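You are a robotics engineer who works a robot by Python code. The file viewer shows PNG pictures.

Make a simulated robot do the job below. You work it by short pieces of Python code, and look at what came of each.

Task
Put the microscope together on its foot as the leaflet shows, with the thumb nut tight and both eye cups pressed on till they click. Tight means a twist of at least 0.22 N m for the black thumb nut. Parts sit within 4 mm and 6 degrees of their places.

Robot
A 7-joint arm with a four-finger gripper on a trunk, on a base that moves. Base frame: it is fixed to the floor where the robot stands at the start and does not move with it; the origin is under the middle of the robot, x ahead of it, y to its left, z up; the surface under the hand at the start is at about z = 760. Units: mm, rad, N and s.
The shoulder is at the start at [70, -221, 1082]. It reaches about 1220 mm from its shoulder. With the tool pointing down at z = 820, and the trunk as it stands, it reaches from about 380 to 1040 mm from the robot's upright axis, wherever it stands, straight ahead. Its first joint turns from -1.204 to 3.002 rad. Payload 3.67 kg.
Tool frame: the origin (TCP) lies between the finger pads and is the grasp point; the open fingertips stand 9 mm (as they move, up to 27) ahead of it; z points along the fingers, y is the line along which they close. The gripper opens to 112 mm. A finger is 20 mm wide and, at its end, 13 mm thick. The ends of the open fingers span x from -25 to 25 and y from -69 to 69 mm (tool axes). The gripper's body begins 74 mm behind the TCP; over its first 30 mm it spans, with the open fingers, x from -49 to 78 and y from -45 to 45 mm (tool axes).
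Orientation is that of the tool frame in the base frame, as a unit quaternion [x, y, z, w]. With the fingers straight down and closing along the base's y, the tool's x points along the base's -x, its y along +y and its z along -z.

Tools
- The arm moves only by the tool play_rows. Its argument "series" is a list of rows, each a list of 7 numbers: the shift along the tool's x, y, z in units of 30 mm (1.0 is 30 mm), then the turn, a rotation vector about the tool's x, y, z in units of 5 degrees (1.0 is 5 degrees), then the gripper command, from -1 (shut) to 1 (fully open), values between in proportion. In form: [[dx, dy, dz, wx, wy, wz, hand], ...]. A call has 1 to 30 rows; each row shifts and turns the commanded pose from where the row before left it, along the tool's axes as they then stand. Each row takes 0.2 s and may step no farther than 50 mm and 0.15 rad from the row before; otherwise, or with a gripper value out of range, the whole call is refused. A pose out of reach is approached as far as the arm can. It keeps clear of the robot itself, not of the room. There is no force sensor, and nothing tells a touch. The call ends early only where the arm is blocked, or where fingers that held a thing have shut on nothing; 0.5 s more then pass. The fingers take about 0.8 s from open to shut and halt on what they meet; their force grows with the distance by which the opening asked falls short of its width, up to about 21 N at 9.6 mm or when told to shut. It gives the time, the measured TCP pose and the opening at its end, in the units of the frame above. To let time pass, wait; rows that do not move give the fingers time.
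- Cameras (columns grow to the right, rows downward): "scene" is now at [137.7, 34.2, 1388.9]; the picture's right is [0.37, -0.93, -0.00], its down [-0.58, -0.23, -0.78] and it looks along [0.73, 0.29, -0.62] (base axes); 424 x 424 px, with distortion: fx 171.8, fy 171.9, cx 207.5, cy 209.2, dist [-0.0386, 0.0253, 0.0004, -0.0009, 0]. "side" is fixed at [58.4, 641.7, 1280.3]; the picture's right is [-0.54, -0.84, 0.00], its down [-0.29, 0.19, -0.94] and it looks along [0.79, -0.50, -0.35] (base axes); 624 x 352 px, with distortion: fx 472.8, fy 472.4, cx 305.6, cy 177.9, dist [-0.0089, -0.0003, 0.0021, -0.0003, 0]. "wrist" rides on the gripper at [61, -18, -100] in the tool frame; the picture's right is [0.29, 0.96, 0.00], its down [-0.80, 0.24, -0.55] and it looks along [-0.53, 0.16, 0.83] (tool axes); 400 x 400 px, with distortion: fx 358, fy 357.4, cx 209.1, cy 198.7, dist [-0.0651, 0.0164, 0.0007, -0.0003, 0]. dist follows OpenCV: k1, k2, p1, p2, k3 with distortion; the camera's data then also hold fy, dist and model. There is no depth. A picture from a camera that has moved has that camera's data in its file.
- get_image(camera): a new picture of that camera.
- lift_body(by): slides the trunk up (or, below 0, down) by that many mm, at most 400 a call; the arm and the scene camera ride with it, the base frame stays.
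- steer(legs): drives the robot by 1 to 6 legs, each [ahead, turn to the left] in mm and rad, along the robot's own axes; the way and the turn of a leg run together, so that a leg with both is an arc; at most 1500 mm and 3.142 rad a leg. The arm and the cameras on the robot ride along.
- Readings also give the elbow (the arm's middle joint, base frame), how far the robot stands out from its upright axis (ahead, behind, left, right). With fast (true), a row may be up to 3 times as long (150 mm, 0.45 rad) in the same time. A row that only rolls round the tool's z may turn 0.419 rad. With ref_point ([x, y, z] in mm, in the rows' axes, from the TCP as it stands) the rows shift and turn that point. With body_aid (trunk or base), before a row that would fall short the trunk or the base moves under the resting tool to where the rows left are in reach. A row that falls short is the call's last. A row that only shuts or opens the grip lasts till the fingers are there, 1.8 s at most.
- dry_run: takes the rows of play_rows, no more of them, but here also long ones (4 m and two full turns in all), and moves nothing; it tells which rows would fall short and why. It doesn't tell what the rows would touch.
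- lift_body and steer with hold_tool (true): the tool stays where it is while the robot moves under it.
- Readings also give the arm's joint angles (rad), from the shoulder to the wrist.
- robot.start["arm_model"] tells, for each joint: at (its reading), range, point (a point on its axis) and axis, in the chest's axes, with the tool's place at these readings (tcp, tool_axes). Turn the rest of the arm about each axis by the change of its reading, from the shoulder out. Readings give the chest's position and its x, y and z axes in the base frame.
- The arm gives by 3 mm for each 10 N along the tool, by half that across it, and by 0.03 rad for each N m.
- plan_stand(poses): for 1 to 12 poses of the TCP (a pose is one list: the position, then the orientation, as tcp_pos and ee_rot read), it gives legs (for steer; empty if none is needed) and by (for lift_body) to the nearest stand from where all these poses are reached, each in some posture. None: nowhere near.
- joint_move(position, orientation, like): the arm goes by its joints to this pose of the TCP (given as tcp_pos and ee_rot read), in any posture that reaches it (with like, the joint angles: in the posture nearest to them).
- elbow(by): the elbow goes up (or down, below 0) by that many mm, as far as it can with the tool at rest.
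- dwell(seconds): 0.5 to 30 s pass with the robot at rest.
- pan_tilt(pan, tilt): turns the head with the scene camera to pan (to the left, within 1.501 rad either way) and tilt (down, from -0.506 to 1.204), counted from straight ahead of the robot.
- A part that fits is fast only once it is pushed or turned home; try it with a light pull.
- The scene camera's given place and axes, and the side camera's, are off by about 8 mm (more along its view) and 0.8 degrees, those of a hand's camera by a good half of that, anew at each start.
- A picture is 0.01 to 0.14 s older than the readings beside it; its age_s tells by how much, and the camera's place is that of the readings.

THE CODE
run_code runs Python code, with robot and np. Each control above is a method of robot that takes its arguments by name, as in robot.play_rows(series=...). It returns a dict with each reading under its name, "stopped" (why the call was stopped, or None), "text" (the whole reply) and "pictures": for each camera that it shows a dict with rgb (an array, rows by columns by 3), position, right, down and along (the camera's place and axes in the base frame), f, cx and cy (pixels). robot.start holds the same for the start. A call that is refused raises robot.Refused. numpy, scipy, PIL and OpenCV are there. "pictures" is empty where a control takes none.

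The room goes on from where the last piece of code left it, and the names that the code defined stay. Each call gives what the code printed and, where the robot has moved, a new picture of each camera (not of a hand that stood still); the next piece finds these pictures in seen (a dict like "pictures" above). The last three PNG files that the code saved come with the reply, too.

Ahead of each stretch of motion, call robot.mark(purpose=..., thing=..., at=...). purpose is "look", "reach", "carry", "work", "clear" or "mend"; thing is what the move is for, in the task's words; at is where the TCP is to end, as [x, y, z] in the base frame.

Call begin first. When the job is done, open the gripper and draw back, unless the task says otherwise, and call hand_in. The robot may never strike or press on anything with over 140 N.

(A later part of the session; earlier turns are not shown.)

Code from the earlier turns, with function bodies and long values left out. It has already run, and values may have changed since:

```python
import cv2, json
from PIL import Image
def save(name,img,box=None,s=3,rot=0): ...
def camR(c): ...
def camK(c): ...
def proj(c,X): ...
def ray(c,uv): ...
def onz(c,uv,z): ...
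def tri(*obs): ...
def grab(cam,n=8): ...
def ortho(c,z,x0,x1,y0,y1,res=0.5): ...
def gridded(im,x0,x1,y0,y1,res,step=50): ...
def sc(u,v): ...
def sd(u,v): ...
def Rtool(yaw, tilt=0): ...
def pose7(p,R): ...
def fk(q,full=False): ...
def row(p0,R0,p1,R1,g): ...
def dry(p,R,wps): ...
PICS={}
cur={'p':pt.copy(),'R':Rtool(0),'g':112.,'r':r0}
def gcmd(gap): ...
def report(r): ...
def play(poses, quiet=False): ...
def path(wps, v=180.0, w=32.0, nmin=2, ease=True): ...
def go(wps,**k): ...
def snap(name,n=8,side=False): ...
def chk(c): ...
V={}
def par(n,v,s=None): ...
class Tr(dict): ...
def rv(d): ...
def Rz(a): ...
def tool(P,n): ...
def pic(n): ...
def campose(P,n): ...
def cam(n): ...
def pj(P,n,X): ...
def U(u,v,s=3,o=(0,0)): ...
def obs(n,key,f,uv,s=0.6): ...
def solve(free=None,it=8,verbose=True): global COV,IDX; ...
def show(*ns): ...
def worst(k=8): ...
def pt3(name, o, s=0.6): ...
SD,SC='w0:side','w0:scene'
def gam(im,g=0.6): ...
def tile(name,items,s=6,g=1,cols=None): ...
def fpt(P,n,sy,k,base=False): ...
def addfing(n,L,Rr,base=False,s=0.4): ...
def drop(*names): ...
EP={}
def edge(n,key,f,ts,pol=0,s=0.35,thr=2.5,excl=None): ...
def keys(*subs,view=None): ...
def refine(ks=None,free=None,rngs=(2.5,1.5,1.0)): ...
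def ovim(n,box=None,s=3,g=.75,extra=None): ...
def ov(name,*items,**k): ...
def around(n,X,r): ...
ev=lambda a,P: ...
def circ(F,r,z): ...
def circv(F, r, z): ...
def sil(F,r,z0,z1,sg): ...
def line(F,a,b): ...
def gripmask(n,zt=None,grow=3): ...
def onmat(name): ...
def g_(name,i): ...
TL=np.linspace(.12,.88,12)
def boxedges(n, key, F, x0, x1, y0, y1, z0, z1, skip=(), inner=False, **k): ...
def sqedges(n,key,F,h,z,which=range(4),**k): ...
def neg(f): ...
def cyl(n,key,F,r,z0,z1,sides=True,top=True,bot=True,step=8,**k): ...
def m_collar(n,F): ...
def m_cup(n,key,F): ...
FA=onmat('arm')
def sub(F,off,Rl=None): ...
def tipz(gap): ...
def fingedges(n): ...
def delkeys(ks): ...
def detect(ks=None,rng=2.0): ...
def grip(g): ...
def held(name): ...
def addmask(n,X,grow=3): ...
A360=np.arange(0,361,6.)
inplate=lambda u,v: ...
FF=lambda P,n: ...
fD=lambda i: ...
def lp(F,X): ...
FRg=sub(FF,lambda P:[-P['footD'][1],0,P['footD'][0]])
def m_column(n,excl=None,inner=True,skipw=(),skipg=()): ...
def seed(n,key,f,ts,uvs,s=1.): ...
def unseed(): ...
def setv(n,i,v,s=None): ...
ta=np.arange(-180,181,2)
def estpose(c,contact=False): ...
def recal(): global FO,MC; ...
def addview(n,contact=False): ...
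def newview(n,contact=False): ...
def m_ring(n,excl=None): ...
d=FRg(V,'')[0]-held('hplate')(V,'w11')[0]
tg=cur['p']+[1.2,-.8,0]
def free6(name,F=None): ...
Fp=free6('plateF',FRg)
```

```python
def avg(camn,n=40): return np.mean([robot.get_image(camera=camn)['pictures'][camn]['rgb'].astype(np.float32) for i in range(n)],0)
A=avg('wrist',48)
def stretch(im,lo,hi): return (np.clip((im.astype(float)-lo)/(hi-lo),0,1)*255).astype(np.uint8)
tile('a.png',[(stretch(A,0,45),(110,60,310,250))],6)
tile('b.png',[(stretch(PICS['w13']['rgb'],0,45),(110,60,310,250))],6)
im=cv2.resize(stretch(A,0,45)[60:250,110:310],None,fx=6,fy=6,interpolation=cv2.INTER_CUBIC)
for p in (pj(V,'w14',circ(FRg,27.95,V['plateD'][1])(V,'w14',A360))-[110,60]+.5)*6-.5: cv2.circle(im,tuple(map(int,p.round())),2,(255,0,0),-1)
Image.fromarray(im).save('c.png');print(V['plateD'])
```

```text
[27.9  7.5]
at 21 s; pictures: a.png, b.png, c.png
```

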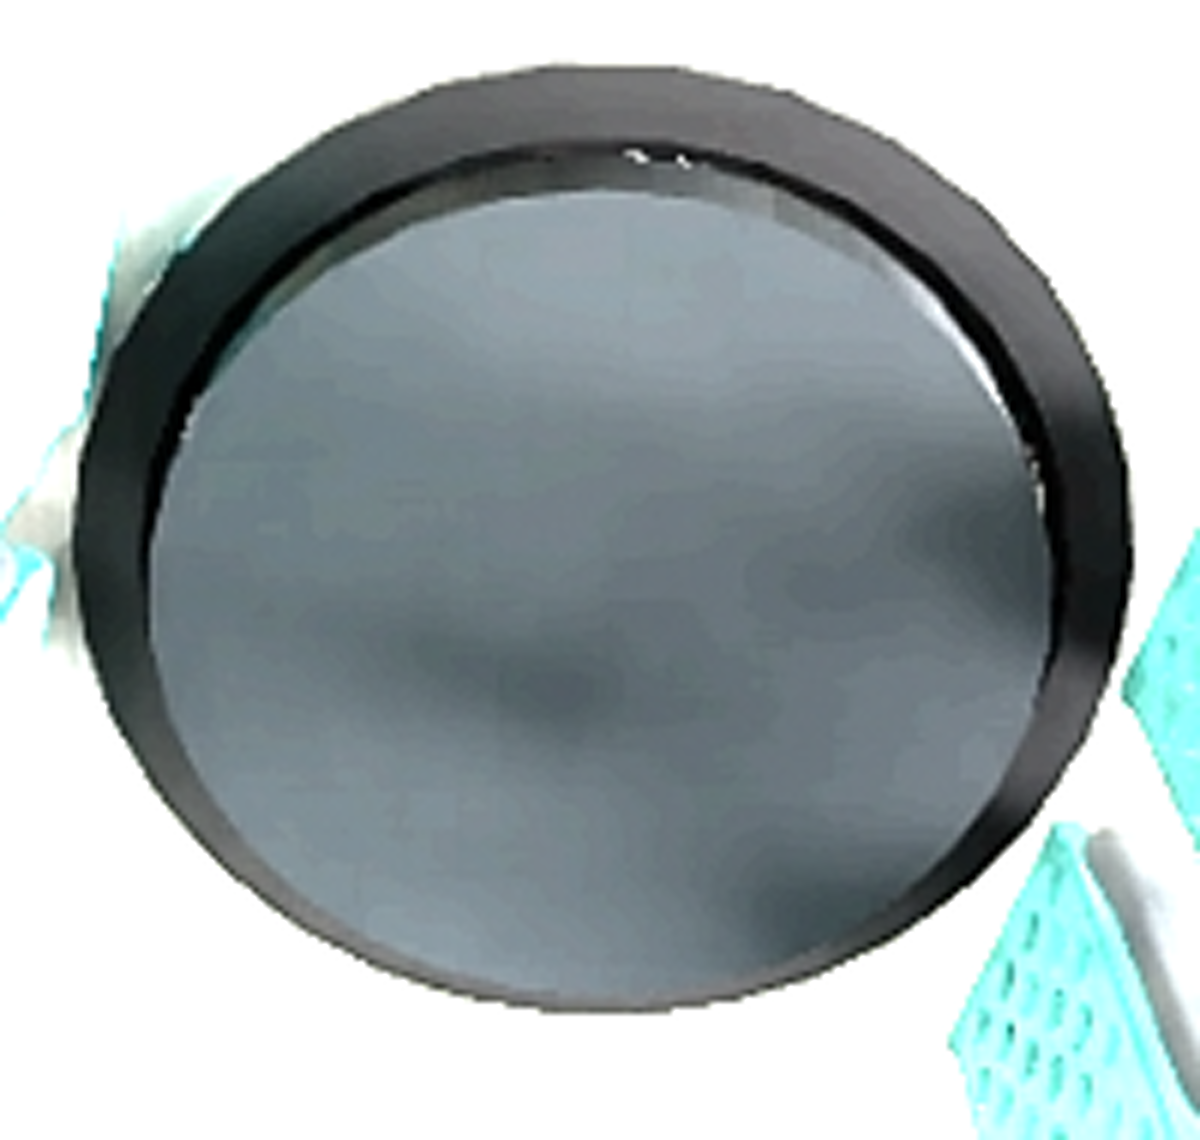

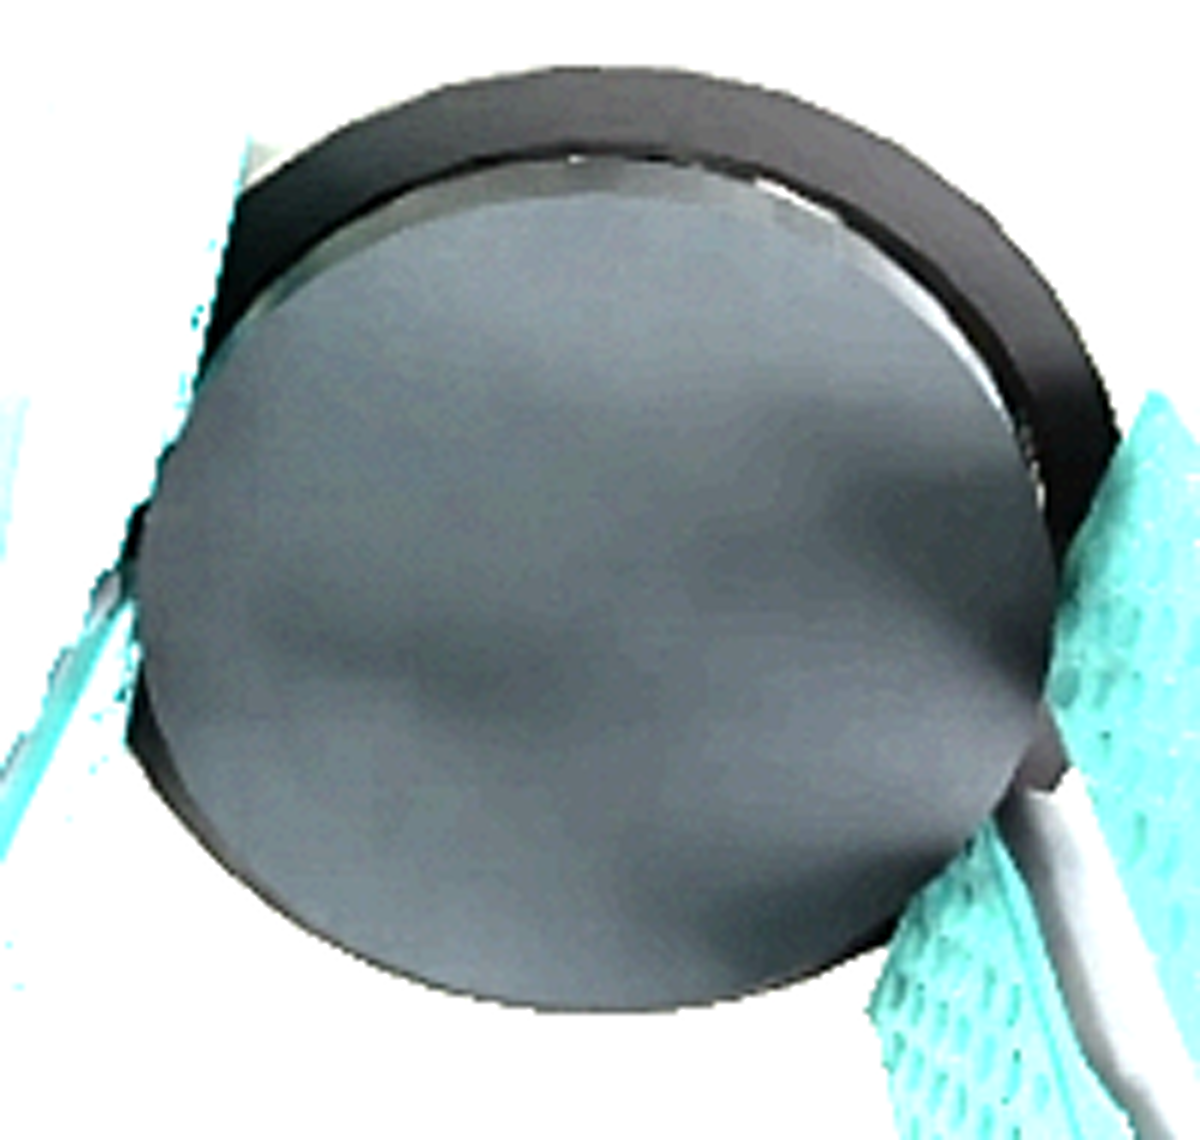

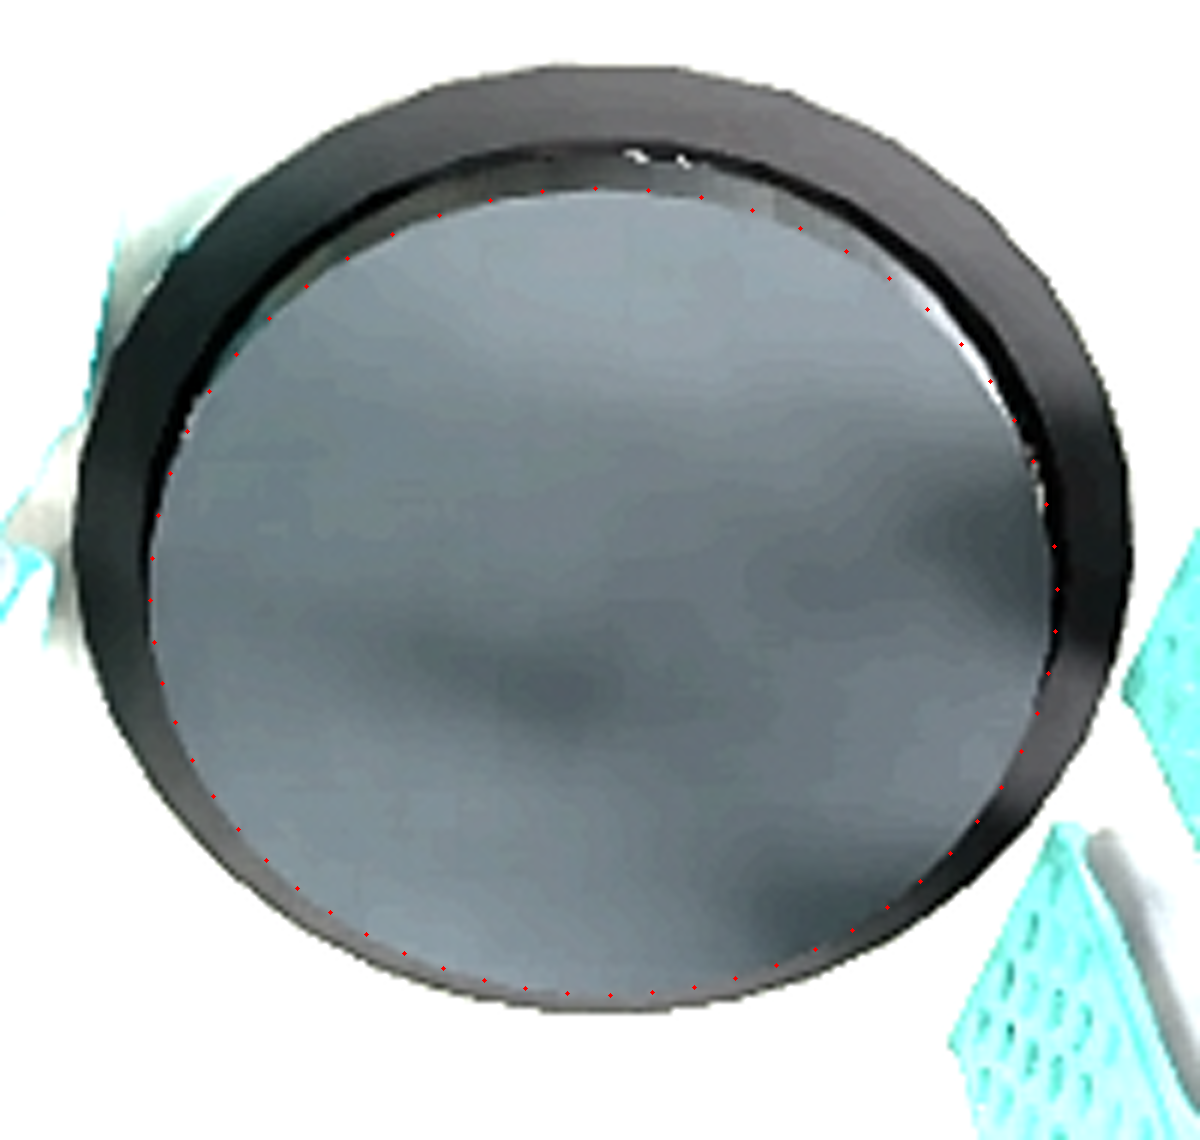

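```python
drop('plateF')
def toolplane(n,uv,ax,val):
    p,R=tool(V,n);c=cam(n);d=ray(c,uv)@R;o=R.T@(c['position']-p);return o+d*((val-o[ax])/d[:,ax])[:,None]
print(toolplane('w8',[U(254,424),U(205,780)],0,25))
show('portC','tubeLC','tubeRC','blueC','ep1C','ep2C','nutC','studC')
tile('a.png',[(PICS['w1']['rgb'],(175,175,295,295))],10,.7)
tile('b.png',[(PICS['w2']['rgb'],(15,145,145,305))],8,.7)
def wire(p,R,x0,x1,y0,y1,z0,z1):
    a=np.array([[x0,y0,z0],[x1,y0,z0],[x1,y1,z0],[x0,y1,z0],[x0,y0,z0],[x0,y0,z1],[x1,y0,z1],[x1,y0,z0],[x1,y0,z1],[x1,y1,z1],[x1,y1,z0],[x1,y1,z1],[x0,y1,z1],[x0,y1,z0],[x0,y1,z1],[x0,y0,z1]],float);return p+a@R.T
its=[]
for n in ['w10','w1','w4']:
    p,R=tool(V,n);its.append((n+':side',around(n+':side',p+[0,0,80],70 if n=='w10' else 55),5,.75,[wire(p,R,-30,30,-42,42,-140,-74),wire(p,R,-49,-30,-15,15,-125,-85),wire(p,R,60,95,-35,15,-135,-95)]))
ov('c.png',*its)
```

```text
[[ 25.   -33.24 -29.19]
 [ 25.   -25.77 -61.63]]
portC [879.07  12.06 889.38] +- [1.93 1.13 1.88]
tubeLC [829.03  21.14 896.87] +- [1.5  1.18 1.8 ]
tubeRC [855.88 -37.32 896.61] +- [1.59 1.15 2.02]
blueC [814.44 166.47 826.39] +- [1.32 1.55 1.68]
ep1C [746.59 312.01 808.19] +- [1.05 1.23 1.4 ]
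ep2C [778.35 243.52 807.9 ] +- [1.24 1.59 1.57]
nutC [699.72 268.9  779.61] +- [0.52 0.78 0.92]
studC [608.43 453.61 966.07] +- [4.8  1.88 3.06]
at 21 s; pictures: a.png, b.png, c.png
```

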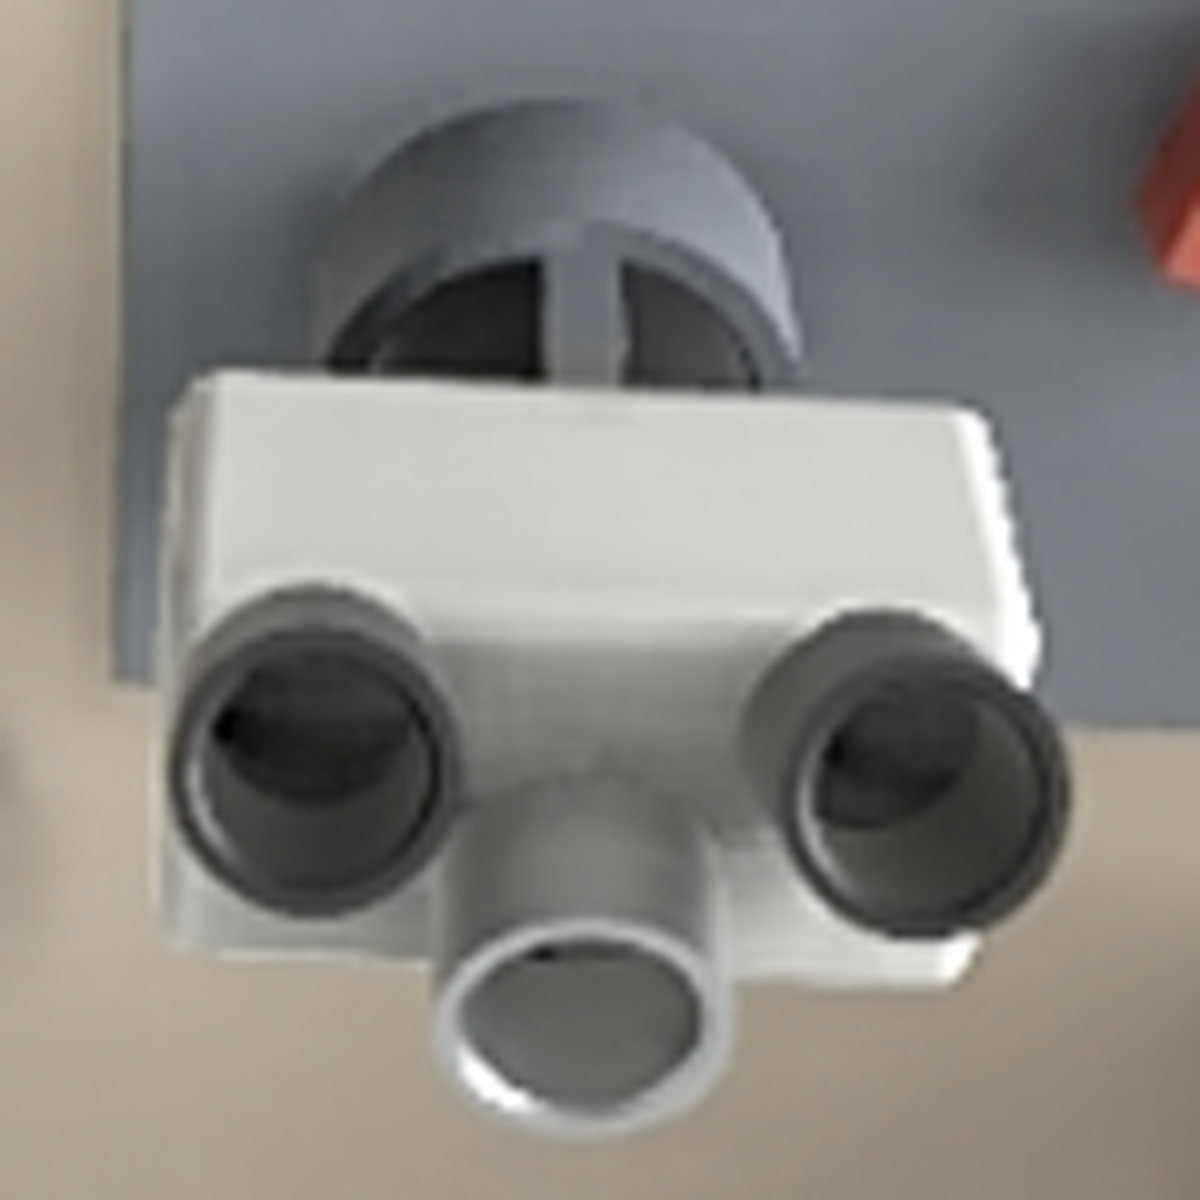

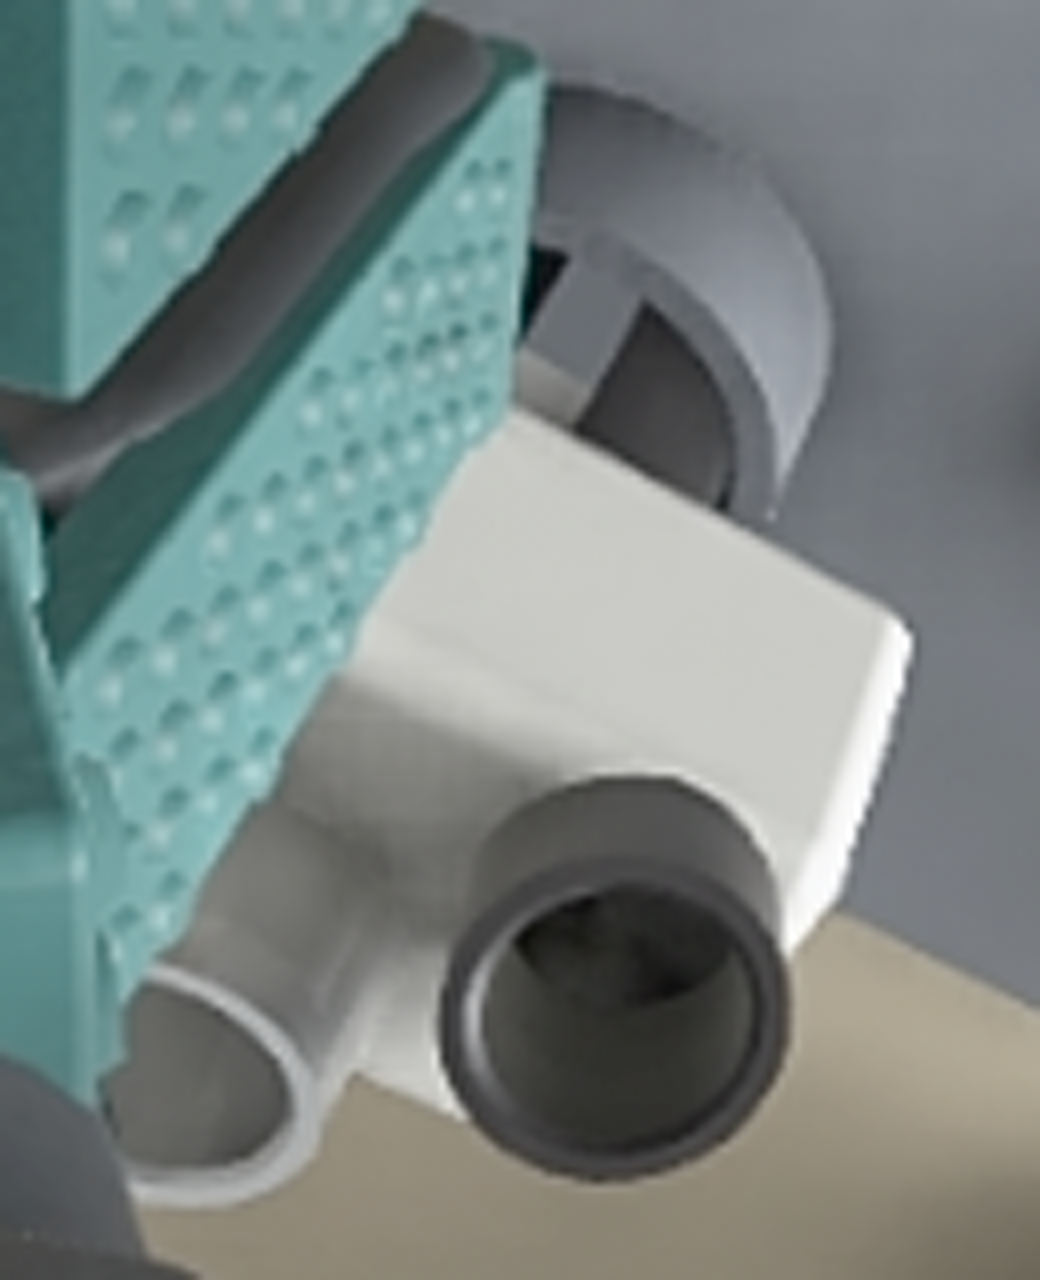

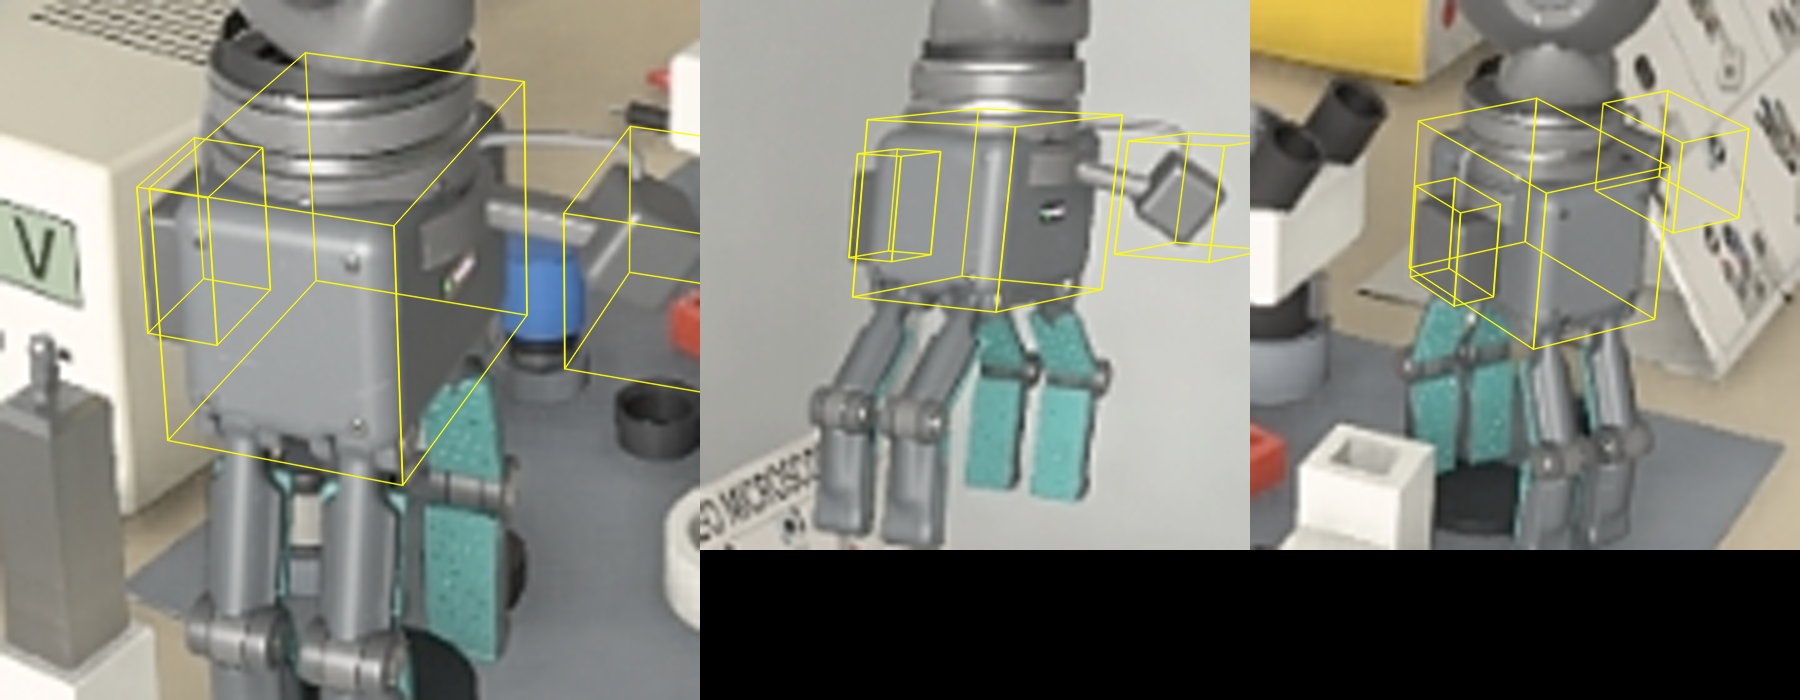

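```python
par('head',[863,3,24.7],[10,10,5])
par('headB',[-28,28,48,58,98],8)        # x0,x1,half y,z0,z1 (above mat)
par('headT',[-23,32,135,30,15.5,12],[6,3,6,3,2,2]) # tube mouth x,y,z, tilt, ro, ri
par('headP',[18,128,16,13],[6,6,2,2])     # port x,z,ro,ri
par('headS',[32,26,26],4)                 # stand ro,h, barrel r
FH=onmat('head');hB=lambda i:g_('headB',i);hT=lambda i:g_('headT',i);hP=lambda i:g_('headP',i)
def tubeF(F,sy): return sub(F,lambda P:[P['headT'][0],sy*P['headT'][1],P['headT'][2]],lambda P:rv([0,-P['headT'][3],0]))
def portF(F): return sub(F,lambda P:[P['headP'][0],0,P['headP'][1]])
u1=lambda u,v:U(u,v,10,(175,175));u2=lambda u,v:U(u,v,8,(15,145));us=lambda u,v:U(u,v,8,(240,165))
seed('w1','tR',circv(tubeF(FH,-1),hT(4),0),ta,[u1(168,770),u1(315,918),u1(462,770),u1(315,622)])
seed('w1','tL',circv(tubeF(FH,1),hT(4),0),ta,[u1(1072,795),u1(925,942),u1(780,795),u1(925,650)])
seed('w2','tL',circv(tubeF(FH,1),hT(4),0),ta,[u2(440,1020),u2(615,1181),u2(790,1020),u2(615,858)])
seed('w1','p',circv(portF(FH),hP(2),0),ta,[u1(430,1020),u1(585,1138),u1(738,1020),u1(585,915)])
seed('w2','p',circv(portF(FH),hP(2),0),ta,[u2(200,1206),u2(322,1110),u2(170,963)])
seed('w1','s',circv(FH,g_('headS',0),0),ta,[u1(560,98),u1(360,195),u1(745,195)])
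seed('w2','s',circv(FH,g_('headS',0),0),ta,[u2(560,84),u2(750,160),u2(832,300)])
seed(SD,'s',circv(FH,g_('headS',0),0),ta,[us(875,580),us(800,562),us(955,562)])
bp=lambda F,i,sy,k:lp(F,lambda P:[P['headB'][i],sy*P['headB'][2],P['headB'][k]])
for n,a,uv in [('w1',(0,-1,3),u1(190,367)),('w1',(0,1,3),u1(990,410)),('w1',(1,-1,4),u1(165,950)),('w1',(1,1,4),u1(968,988)),('w1',(0,1,4),u1(1045,635)),('w2',(0,1,3),u2(920,625)),(SD,(0,1,3),us(892,427)),(SD,(1,1,3),us(718,385)),(SD,(1,1,4),us(720,243)),(SD,(0,-1,3),us(1040,312))]:
    obs(n,'seed'+str(a),bp(FH,*a),uv,1.5)
HP=['head','headB','headT','headP','headS']
solve(HP);unseed();show(*HP)
def bline(F,a,b): return line(F,lambda P:[P['headB'][a[0]],a[1]*P['headB'][2],P['headB'][a[2]]],lambda P:[P['headB'][b[0]],b[1]*P['headB'][2],P['headB'][b[2]]])
def m_tube(n,key,F,sy,sides=True,L=20):
    T=tubeF(F,sy);edge(n,key+'t%d'%sy,circv(T,hT(4),0),np.arange(84,280,8))
    if sides:
        for sg in (-1,1): edge(n,key+'t%ds%d'%(sy,sg),sil(T,hT(4),-L,0,sg),np.linspace(.1,.9,6))
m_tube('w1','hd',FH,1);m_tube('w1','hd',FH,-1);m_tube('w2','hd',FH,1);m_tube('w0','hd',FH,-1,False);m_tube(SD,'hd',FH,-1,L=24)
for sg in (-1,1): edge(SD,'hdtLs%d'%sg,sil(tubeF(FH,1),hT(4),-28,-8,sg),np.linspace(.1,.9,6))
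edge('w1','hdp',circv(portF(FH),hP(2),0),np.arange(70,290,8));edge('w2','hdp',circv(portF(FH),hP(2),0),np.arange(70,290,8))
edge('w1','hdpi',circv(portF(FH),hP(3),0),np.arange(-60,61,8));edge('w2','hdpi',circv(portF(FH),hP(3),0),np.arange(-60,61,8))
for n in ['w0','w1','w2',SD]:
    edge(n,'hdfb',bline(FH,(0,-1,3),(0,1,3)),TL)
    edge(n,'hds',circv(FH,g_('headS',0),0),np.arange(-56,57,8),thr=1.5)
edge('w1','hdbt',bline(FH,(1,-1,4),(1,1,4)),np.r_[.08:.3:.03,.75:.93:.03]);edge('w2','hdbt',bline(FH,(1,-1,4),(1,1,4)),np.r_[.6:.72:.02])
edge(SD,'hdlb',bline(FH,(0,1,3),(1,1,3)),TL)
edge(SD,'hdbar',sil(FH,g_('headS',2),30,44,-1),TL)
drop('portC','tubeLC','tubeRC')
refine(keys('hd'),rngs=(2,1.5,1));show(*HP,'mount','zm');worst()
ov('a.png',('w1',(175,175,295,295),7),('w2',(15,145,145,305),6));ov('b.png',(SD,(320,165,385,245),12))
```

```text
rms 0.281 n 48 it 3
head [867.48   3.9   25.07] +- [1.56 0.81 0.64]
headB [-25.98  29.17  48.61  60.35 104.  ] +- [2.18 2.52 0.72 1.77 1.89]
headT [-26.07  32.15 132.62  30.2   15.45  12.  ] +- [3.18 0.53 3.   2.77 0.34 2.  ]
headP [ 15.63 127.42  17.27  13.  ] +- [3.64 2.94 0.49 2.  ]
headS [31.13 26.   26.  ] +- [1.33 4.   4.  ]
rms 0.524 n 2760 it 3
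head [869.31   4.47  25.14] +- [0.42 0.33 0.13]
headB [-27.58  24.19  50.48  60.36 106.41] +- [1.14 1.69 2.7  1.42 1.54]
headT [-29.35  32.04 134.23  29.72  15.3   12.  ] +- [0.45 0.07 0.32 0.67 0.05 2.  ]
headP [ 12.1  128.91  17.08  14.47] +- [0.98 0.8  0.13 0.18]
headS [32.62 26.   26.01] +- [0.34 4.   0.45]
mount [0.22 0.8  4.02 0.41 0.08 0.3 ] +- [0.25 0.1  0.54 0.03 0.04 0.03]
zm [761.76] +- [0.58]
[(2.1, ('w3', ('f', -1, 2, True))), (2.1, ('w3', ('f', 1, 0, True))), (1.8, ('w1', ('f', 1, 2, False))), (1.8, ('w2', 'hdbt')), (1.7, ('w6', 'army1z1')), (1.6, ('w3', ('f', -1, 0, True))), (1.4, ('w0', ('f', -1, 3, False))), (1.4, ('w3', ('f', 1, 2, True)))]
at 21 s; pictures: a.png, b.png
```

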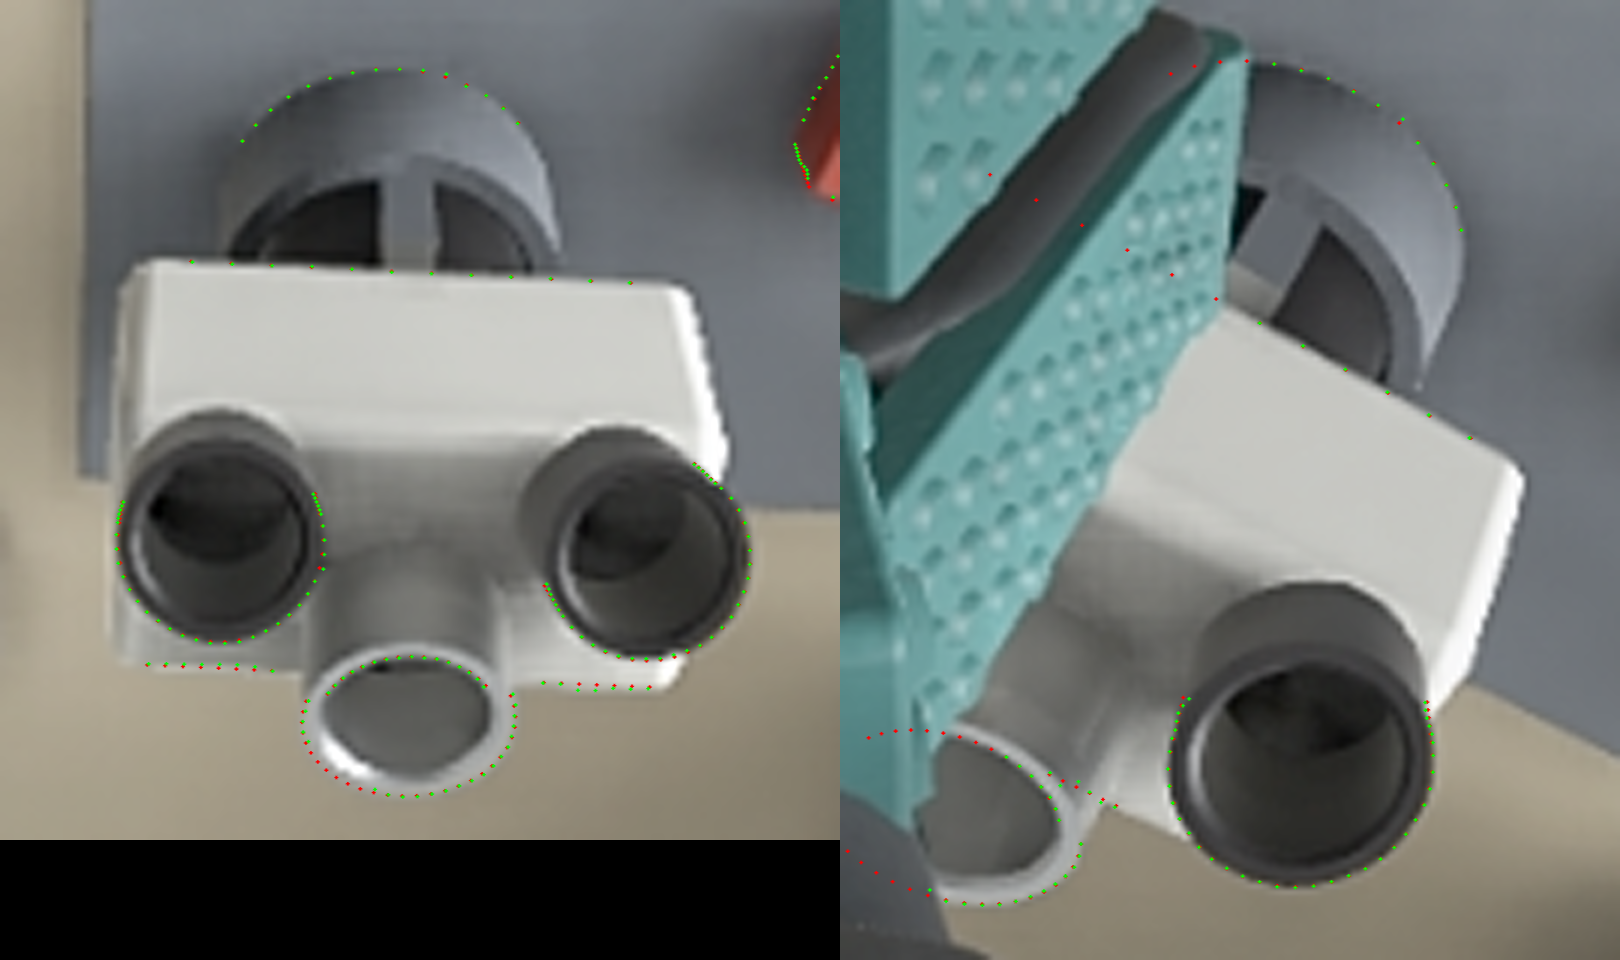

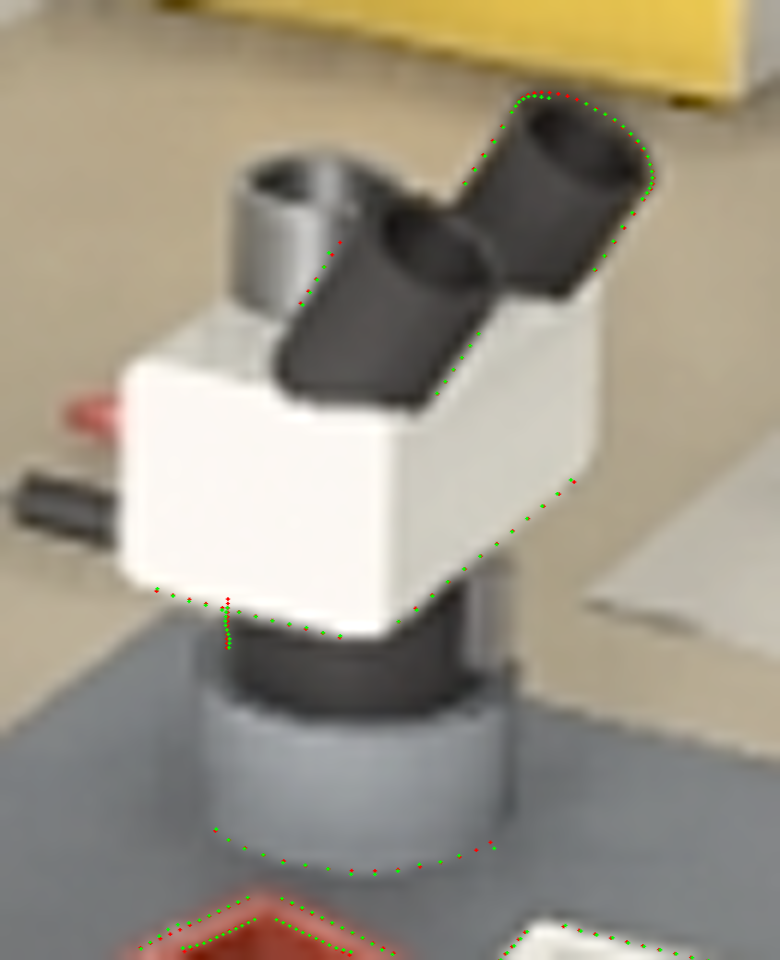

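```python
def cylpts(p,R,r,z0,z1):
    a=np.radians(np.arange(0,360,12));zs=np.linspace(z0,z1,max(2,int(abs(z1-z0)/3)))
    X=np.array([[rr*np.cos(t),rr*np.sin(t),z] for t in a for z in zs for rr in ((r,) if z!=zs[-1] else (r,r*.66,r*.33))]);return np.array(p)+X@R.T
def boxpts(p,R,x0,x1,y0,y1,z0,z1,st=3):
    g=[np.linspace(a,b,max(2,int(abs(b-a)/st)+1)) for a,b in ((x0,x1),(y0,y1),(z0,z1))];X=np.array(np.meshgrid(*g)).reshape(3,-1).T
    m=(np.isclose(X,[x0,y0,z0])|np.isclose(X,[x1,y1,z1])).any(1);return np.array(p)+X[m]@R.T
def headpts(F):
    p,R=F(V,'w0');return np.vstack([boxpts(p,R,-27,27,-48,48,60,104),cylpts(*tubeF(F,1)(V,'w0'),15.3,-40,0),cylpts(*tubeF(F,-1)(V,'w0'),15.3,-40,0),cylpts(*portF(F)(V,'w0'),17,-26,0),cylpts(p,R,26,0,60)])
def armpts(F):
    p,R=F(V,'w0');return np.vstack([boxpts(p,R,-20.6,20.6,-20.6,20.6,0,59.5),boxpts(p,R,20,72,-17,17,0,38),cylpts(p+R@[105,0,0],R,35,0,25),cylpts(p+R@[52,0,19],R@rv([90,0,0]),15,-30,30)])
I3=np.eye(3);zm=V['zm'][0]
print(tri((cam('w2'),U(505,891)),(cam(SD),sd(436,402)),(cam(SC),sc(556,250))),tri((cam(SD),sd(431,150)),(cam(SC),sc(564,133))),tri((cam(SD),sd(192,272)),(cam(SC),sc(388,140))))
ENV={'head':headpts(FH),'arm':armpts(FA),'blue':cylpts([814.4,166.5,zm],I3,18,0,66),'ep1':cylpts([746.6,312,zm],I3,16,0,48),'ep2':cylpts([778.4,243.5,zm],I3,16,0,48),'nut':cylpts([699.7,268.9,zm],I3,18,0,18),'cup1':cylpts([*V['cup1'],zm],I3,19,0,17),'cup2':cylpts([*V['cup2'],zm],I3,19,0,17),'col':boxpts(*onmat('col')(V,''),-18.5,18.5,-18.5,18.5,0,20),
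 'column':np.vstack([boxpts(*FF(V,''),-18,18,-16,16,777,873.6),boxpts(*FF(V,''),-12,12,-12,12,873,953),cylpts(*FF(V,''),4,953,970)])}
def gboxes(gap):
    h=gap/2;zt=tipz(gap)+.8;B=[(-30,30,-41,41,-140,-74),(-49,-30,-16,16,-126,-84),(50,90,-42,6,-130,-88),(28,60,-25,10,-130,-110),(-42,42,-42,42,-175,-140),(-58,58,-58,58,-280,-175)]
    for sy in (-1,1):
        L=[(25,h,h+13,zt-32,zt),(28,h,h+22,zt-60,zt-32)]
        for s in (.2,.5,.8):
            y=(h+13)*(1-s)+33*s;z=(zt-48)*(1-s)-76*s;L.append((25,y-11,y+11,z-9,z+9))
        for x,a,b,z0,z1 in L: B.append((-x,x,min(sy*a,sy*b),max(sy*a,sy*b),z0,z1))
    return np.array(B,float)
def clear(poses,skip=(),gap=None,extra=None):
    out={}
    for k,X in ENV.items():
        if k in skip: continue
        best=(1e9,)
        for i,(p,R,g) in enumerate(poses):
            B=gboxes(gap or g)
            if extra is not None: B=np.vstack([B,extra])
            Y=(X-p)@R;d=np.linalg.norm(np.maximum(np.maximum(B[None,:,0::2]-Y[:,None],Y[:,None]-B[None,:,1::2]),0),axis=2)
            if d.min()<best[0]: best=(round(float(d.min()),1),i,int(d.min(0).argmin()))
        if best[0]<40: out[k]=best
    return out
cx,cy,ca=V['col']
for yaw in (ca,ca+90,ca-90): print(yaw,clear([(np.array([cx,cy,z]),Rtool(yaw),54) for z in np.arange(794,960,10)]))
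print('on column',clear([(np.array([*V['foot'][:2],z]),Rtool(V['foot'][2]),36) for z in np.arange(906,1000,10)]))
```

```text
(array([887.32, 187.81, 761.85]), [array([-1.69, -2.  ]), array([ 0.18, -2.15]), array([-0.89,  0.45])]) (array([890.26, 188.09, 912.86]), [array([-1.1 , -2.32]), array([-0.02,  1.06])]) (array([815.52, 354.47, 912.05]), [array([-0.86, -1.78]), array([0.01, 0.71])])
9.425720438249485 {'head': (0.0, 0, 7), 'blue': (13.9, 1, 13), 'cup2': (19.0, 1, 11), 'col': (8.5, 1, 11)}
99.42572043824948 {'head': (0.0, 0, 2), 'arm': (21.7, 0, 13), 'blue': (34.5, 2, 7), 'cup2': (32.9, 0, 11), 'col': (8.5, 1, 6)}
-80.57427956175052 {'head': (3.1, 0, 1), 'arm': (21.7, 0, 8), 'blue': (34.5, 2, 12), 'cup2': (32.9, 0, 6), 'col': (8.5, 1, 6)}
on column {'column': (5.2, 0, 6)}
at 21 s; pictures: none, as the robot has not moved
```

```python
print(toolplane('w8',[U(182,346),U(63,360),U(293,385),U(180,310),U(185,405)],0,26))
print(toolplane('w7',[U(62,328)],0,27),toolplane('w8',[U(182,346)],0,27))
ENV['psu']=boxpts([887.5,187.5,761],Rz(24.5),0,150,0,184,0,152,5)
Rc=Rtool(ca)
for off in ([0,0],[-2,1],[-3,1.5],[-4,2]):
    o=Rz(ca)@[*off,0];print(off,clear([(np.array([cx,cy,z])+o,Rc,46) for z in np.arange(794,830,5)],skip=('col',)))
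o=Rz(ca)@[-3,1,0]
wp=[([511,408,860],None,64),([560,330,915],Rtool(30),58),([700,160,915],Rtool(15),48),([765,102,880],Rc,46),(np.array([cx,cy,822])+o+[-2,2,0],Rc,46)]
ps=path(wp);print(len(ps),clear(ps))
```

```text
[[ 26.   -40.6  -22.34]
 [ 26.   -46.15 -28.99]
 [ 26.   -32.11 -23.94]
 [ 26.   -42.91 -16.28]
 [ 26.   -37.38 -30.87]]
[[ 27.   -47.36 -26.43]] [[ 27.   -39.92 -24.44]]
[0, 0] {'head': (2.3, 7, 8), 'blue': (17.0, 0, 13), 'cup2': (22.8, 0, 11)}
[-2, 1] {'head': (3.6, 7, 8), 'blue': (16.5, 0, 13), 'cup2': (21.4, 0, 11)}
[-3, 1.5] {'head': (4.5, 0, 8), 'blue': (16.4, 0, 13), 'cup2': (20.8, 2, 11)}
[-4, 2] {'head': (5.1, 0, 8), 'blue': (16.3, 0, 13), 'cup2': (20.2, 2, 11)}
17 {'head': (6.5, 16, 8), 'arm': (37.6, 14, 6), 'blue': (15.6, 16, 12), 'cup2': (25.0, 16, 11), 'col': (13.5, 16, 6)}
at 21 s; pictures: none, as the robot has not moved
```

```python
robot.mark(purpose='reach',thing='red collar',at=[float(cx+o[0]),float(cy+o[1]),795])
r=play(ps)
newview('w15');fingedges('w15')
par('col2',V['col']);m_collar('w15',onmat('col2'))
cyl_=None
refine(keys(view='w15'),['col2','v_w15','f_w15'],rngs=(5,2.5,1));show('col2','col','f_w15');print(tool(V,'w15')[0]-cur['p'])
ov('a.png','w15')
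```

```text
t 24.5 tcp [792.0, 83.4, 824.4] err [ 2.03 -0.83  2.4 ] rot err deg [-0.11 -0.01  0.22] gap 46.4 stop None q [1.976, 0.154, 0.901, 1.494, -1.054, -1.058, 0.894]
rms 0.731 n 160 it 3
col2 [795.05  81.87   9.38] +- [0.38 0.38 0.14]
col [795.09  81.73   9.43] +- 
f_w15 [23.32 26.63] +- [0.03 0.14]
[ 1.21 -0.11  0.29]
at 24 s; pictures: scene, wrist, side, a.png
```

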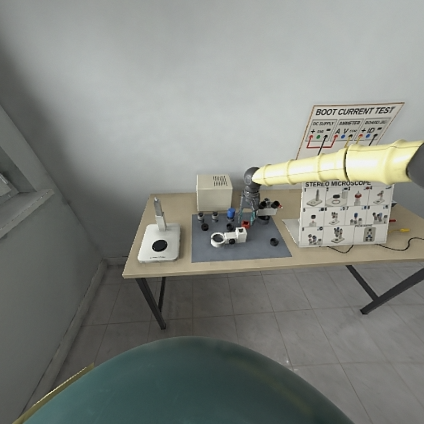

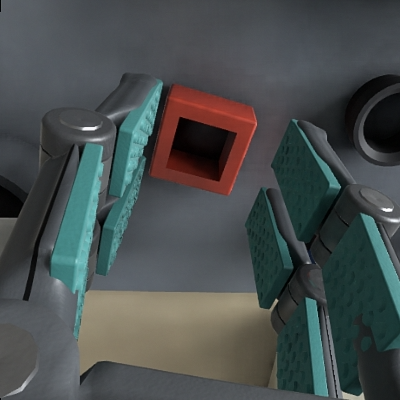

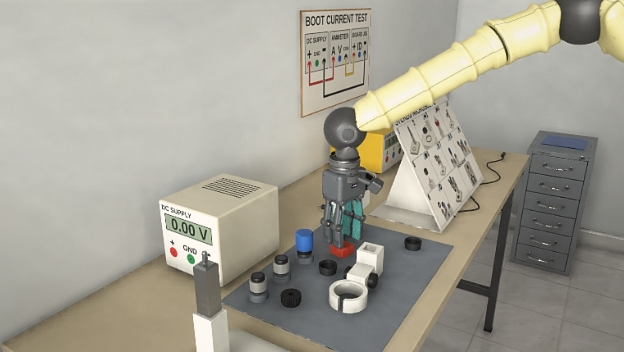

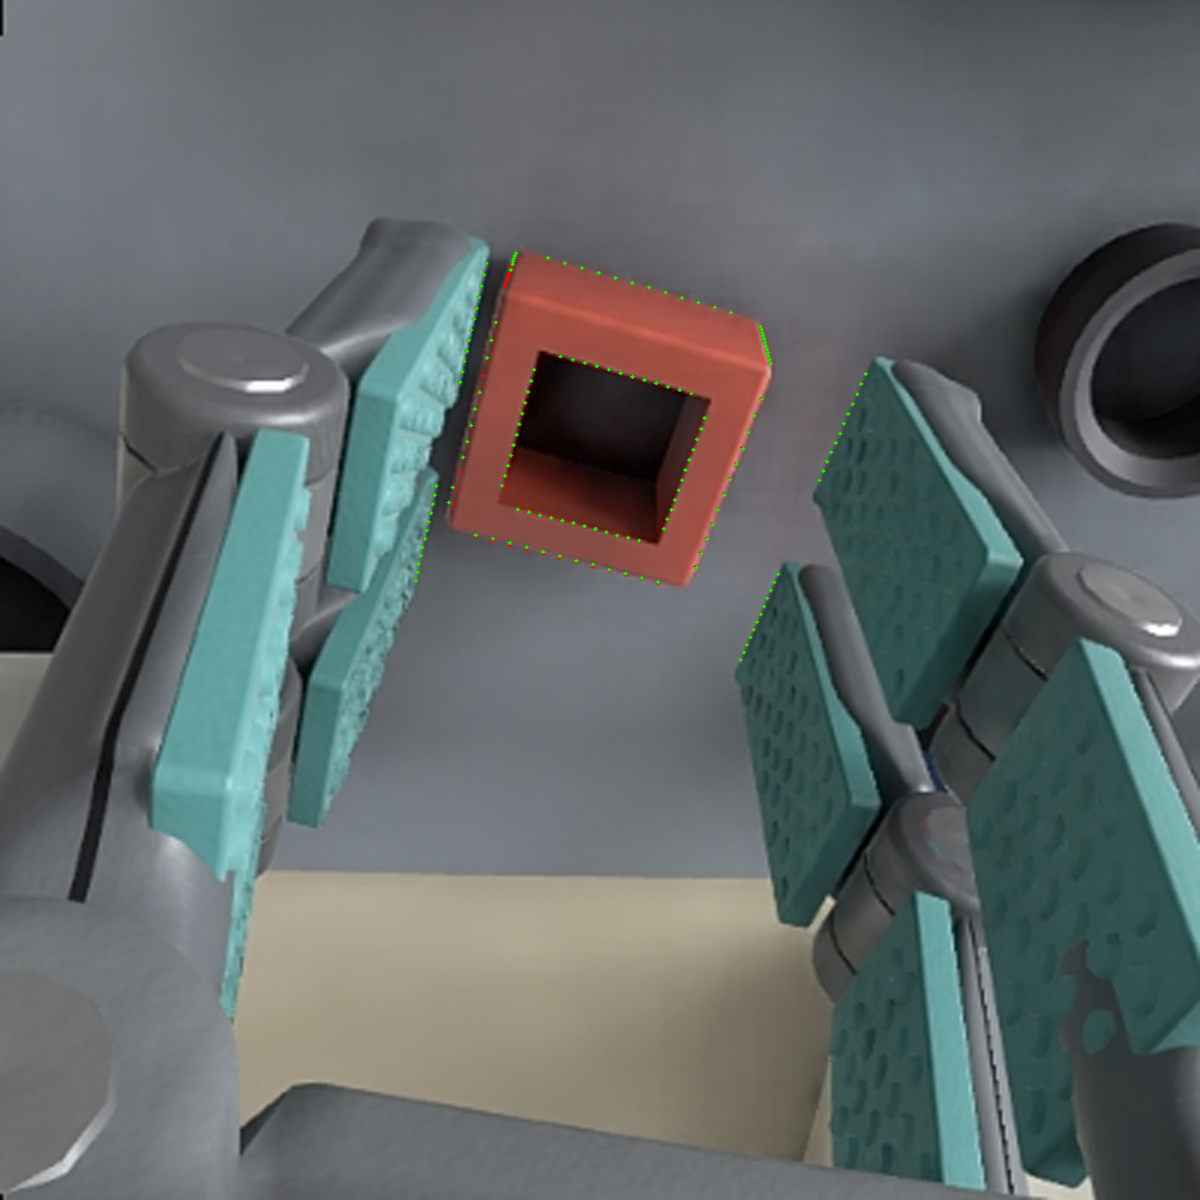

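```python
drop('col2');m_collar('w15',onmat('col'));m_cup('w15','cup2',onmat('cup2'));refine(keys(view='w15'),rngs=(1.5,1))
cx,cy,ca=V['col'];o=Rz(ca)@[-3,.7,0];tg=np.array([cx,cy,794.5])+o
r=go([(tg+[0,0,17],),(tg,)],v=55)
newview('w16');fingedges('w16');par('col2',V['col']);m_collar('w16',onmat('col2'))
refine(keys(view='w16'),['col2','v_w16','f_w16'],rngs=(4,2,1));show('col2','col');p,R=tool(V,'w16');rel=R.T@(onmat('col2')(V,'')[0]-p);print(p-cur['p'],rel)
nk=sum(len(EP[k]) for k in keys('colH',view='w16') if k in EP);print(nk)
ov('a.png','w16')
if abs(rel[1])<2 and nk>35:
    r=grip(26);newview('w17');save('b.png',gam(PICS['w17']['rgb'],.75))
```

```text
rms 0.577 n 2949 it 3
t 25.6 tcp [793.4, 81.9, 795.4] err [ 1.33 -0.1   0.9 ] rot err deg [-0.1  -0.12  0.22] gap 46.4 stop None q [1.951, 0.143, 0.874, 1.487, -1.066, -1.023, 0.895]
rms 1.116 n 155 it 3
col2 [795.39  81.49   9.88] +- [0.38 0.37 0.13]
col [795.15  81.8    9.41] +- 
[0.36 0.05 0.43] [-2.83 -0.98 33.02]
48
t 26.4 tcp [793.7, 81.7, 795.3] err [ 1.63 -0.3   0.8 ] rot err deg [-0.1  -0.12  0.22] gap 37.9 stop None q [1.951, 0.143, 0.874, 1.487, -1.066, -1.023, 0.895]
at 26 s; pictures: scene, wrist, side, a.png, b.png
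```

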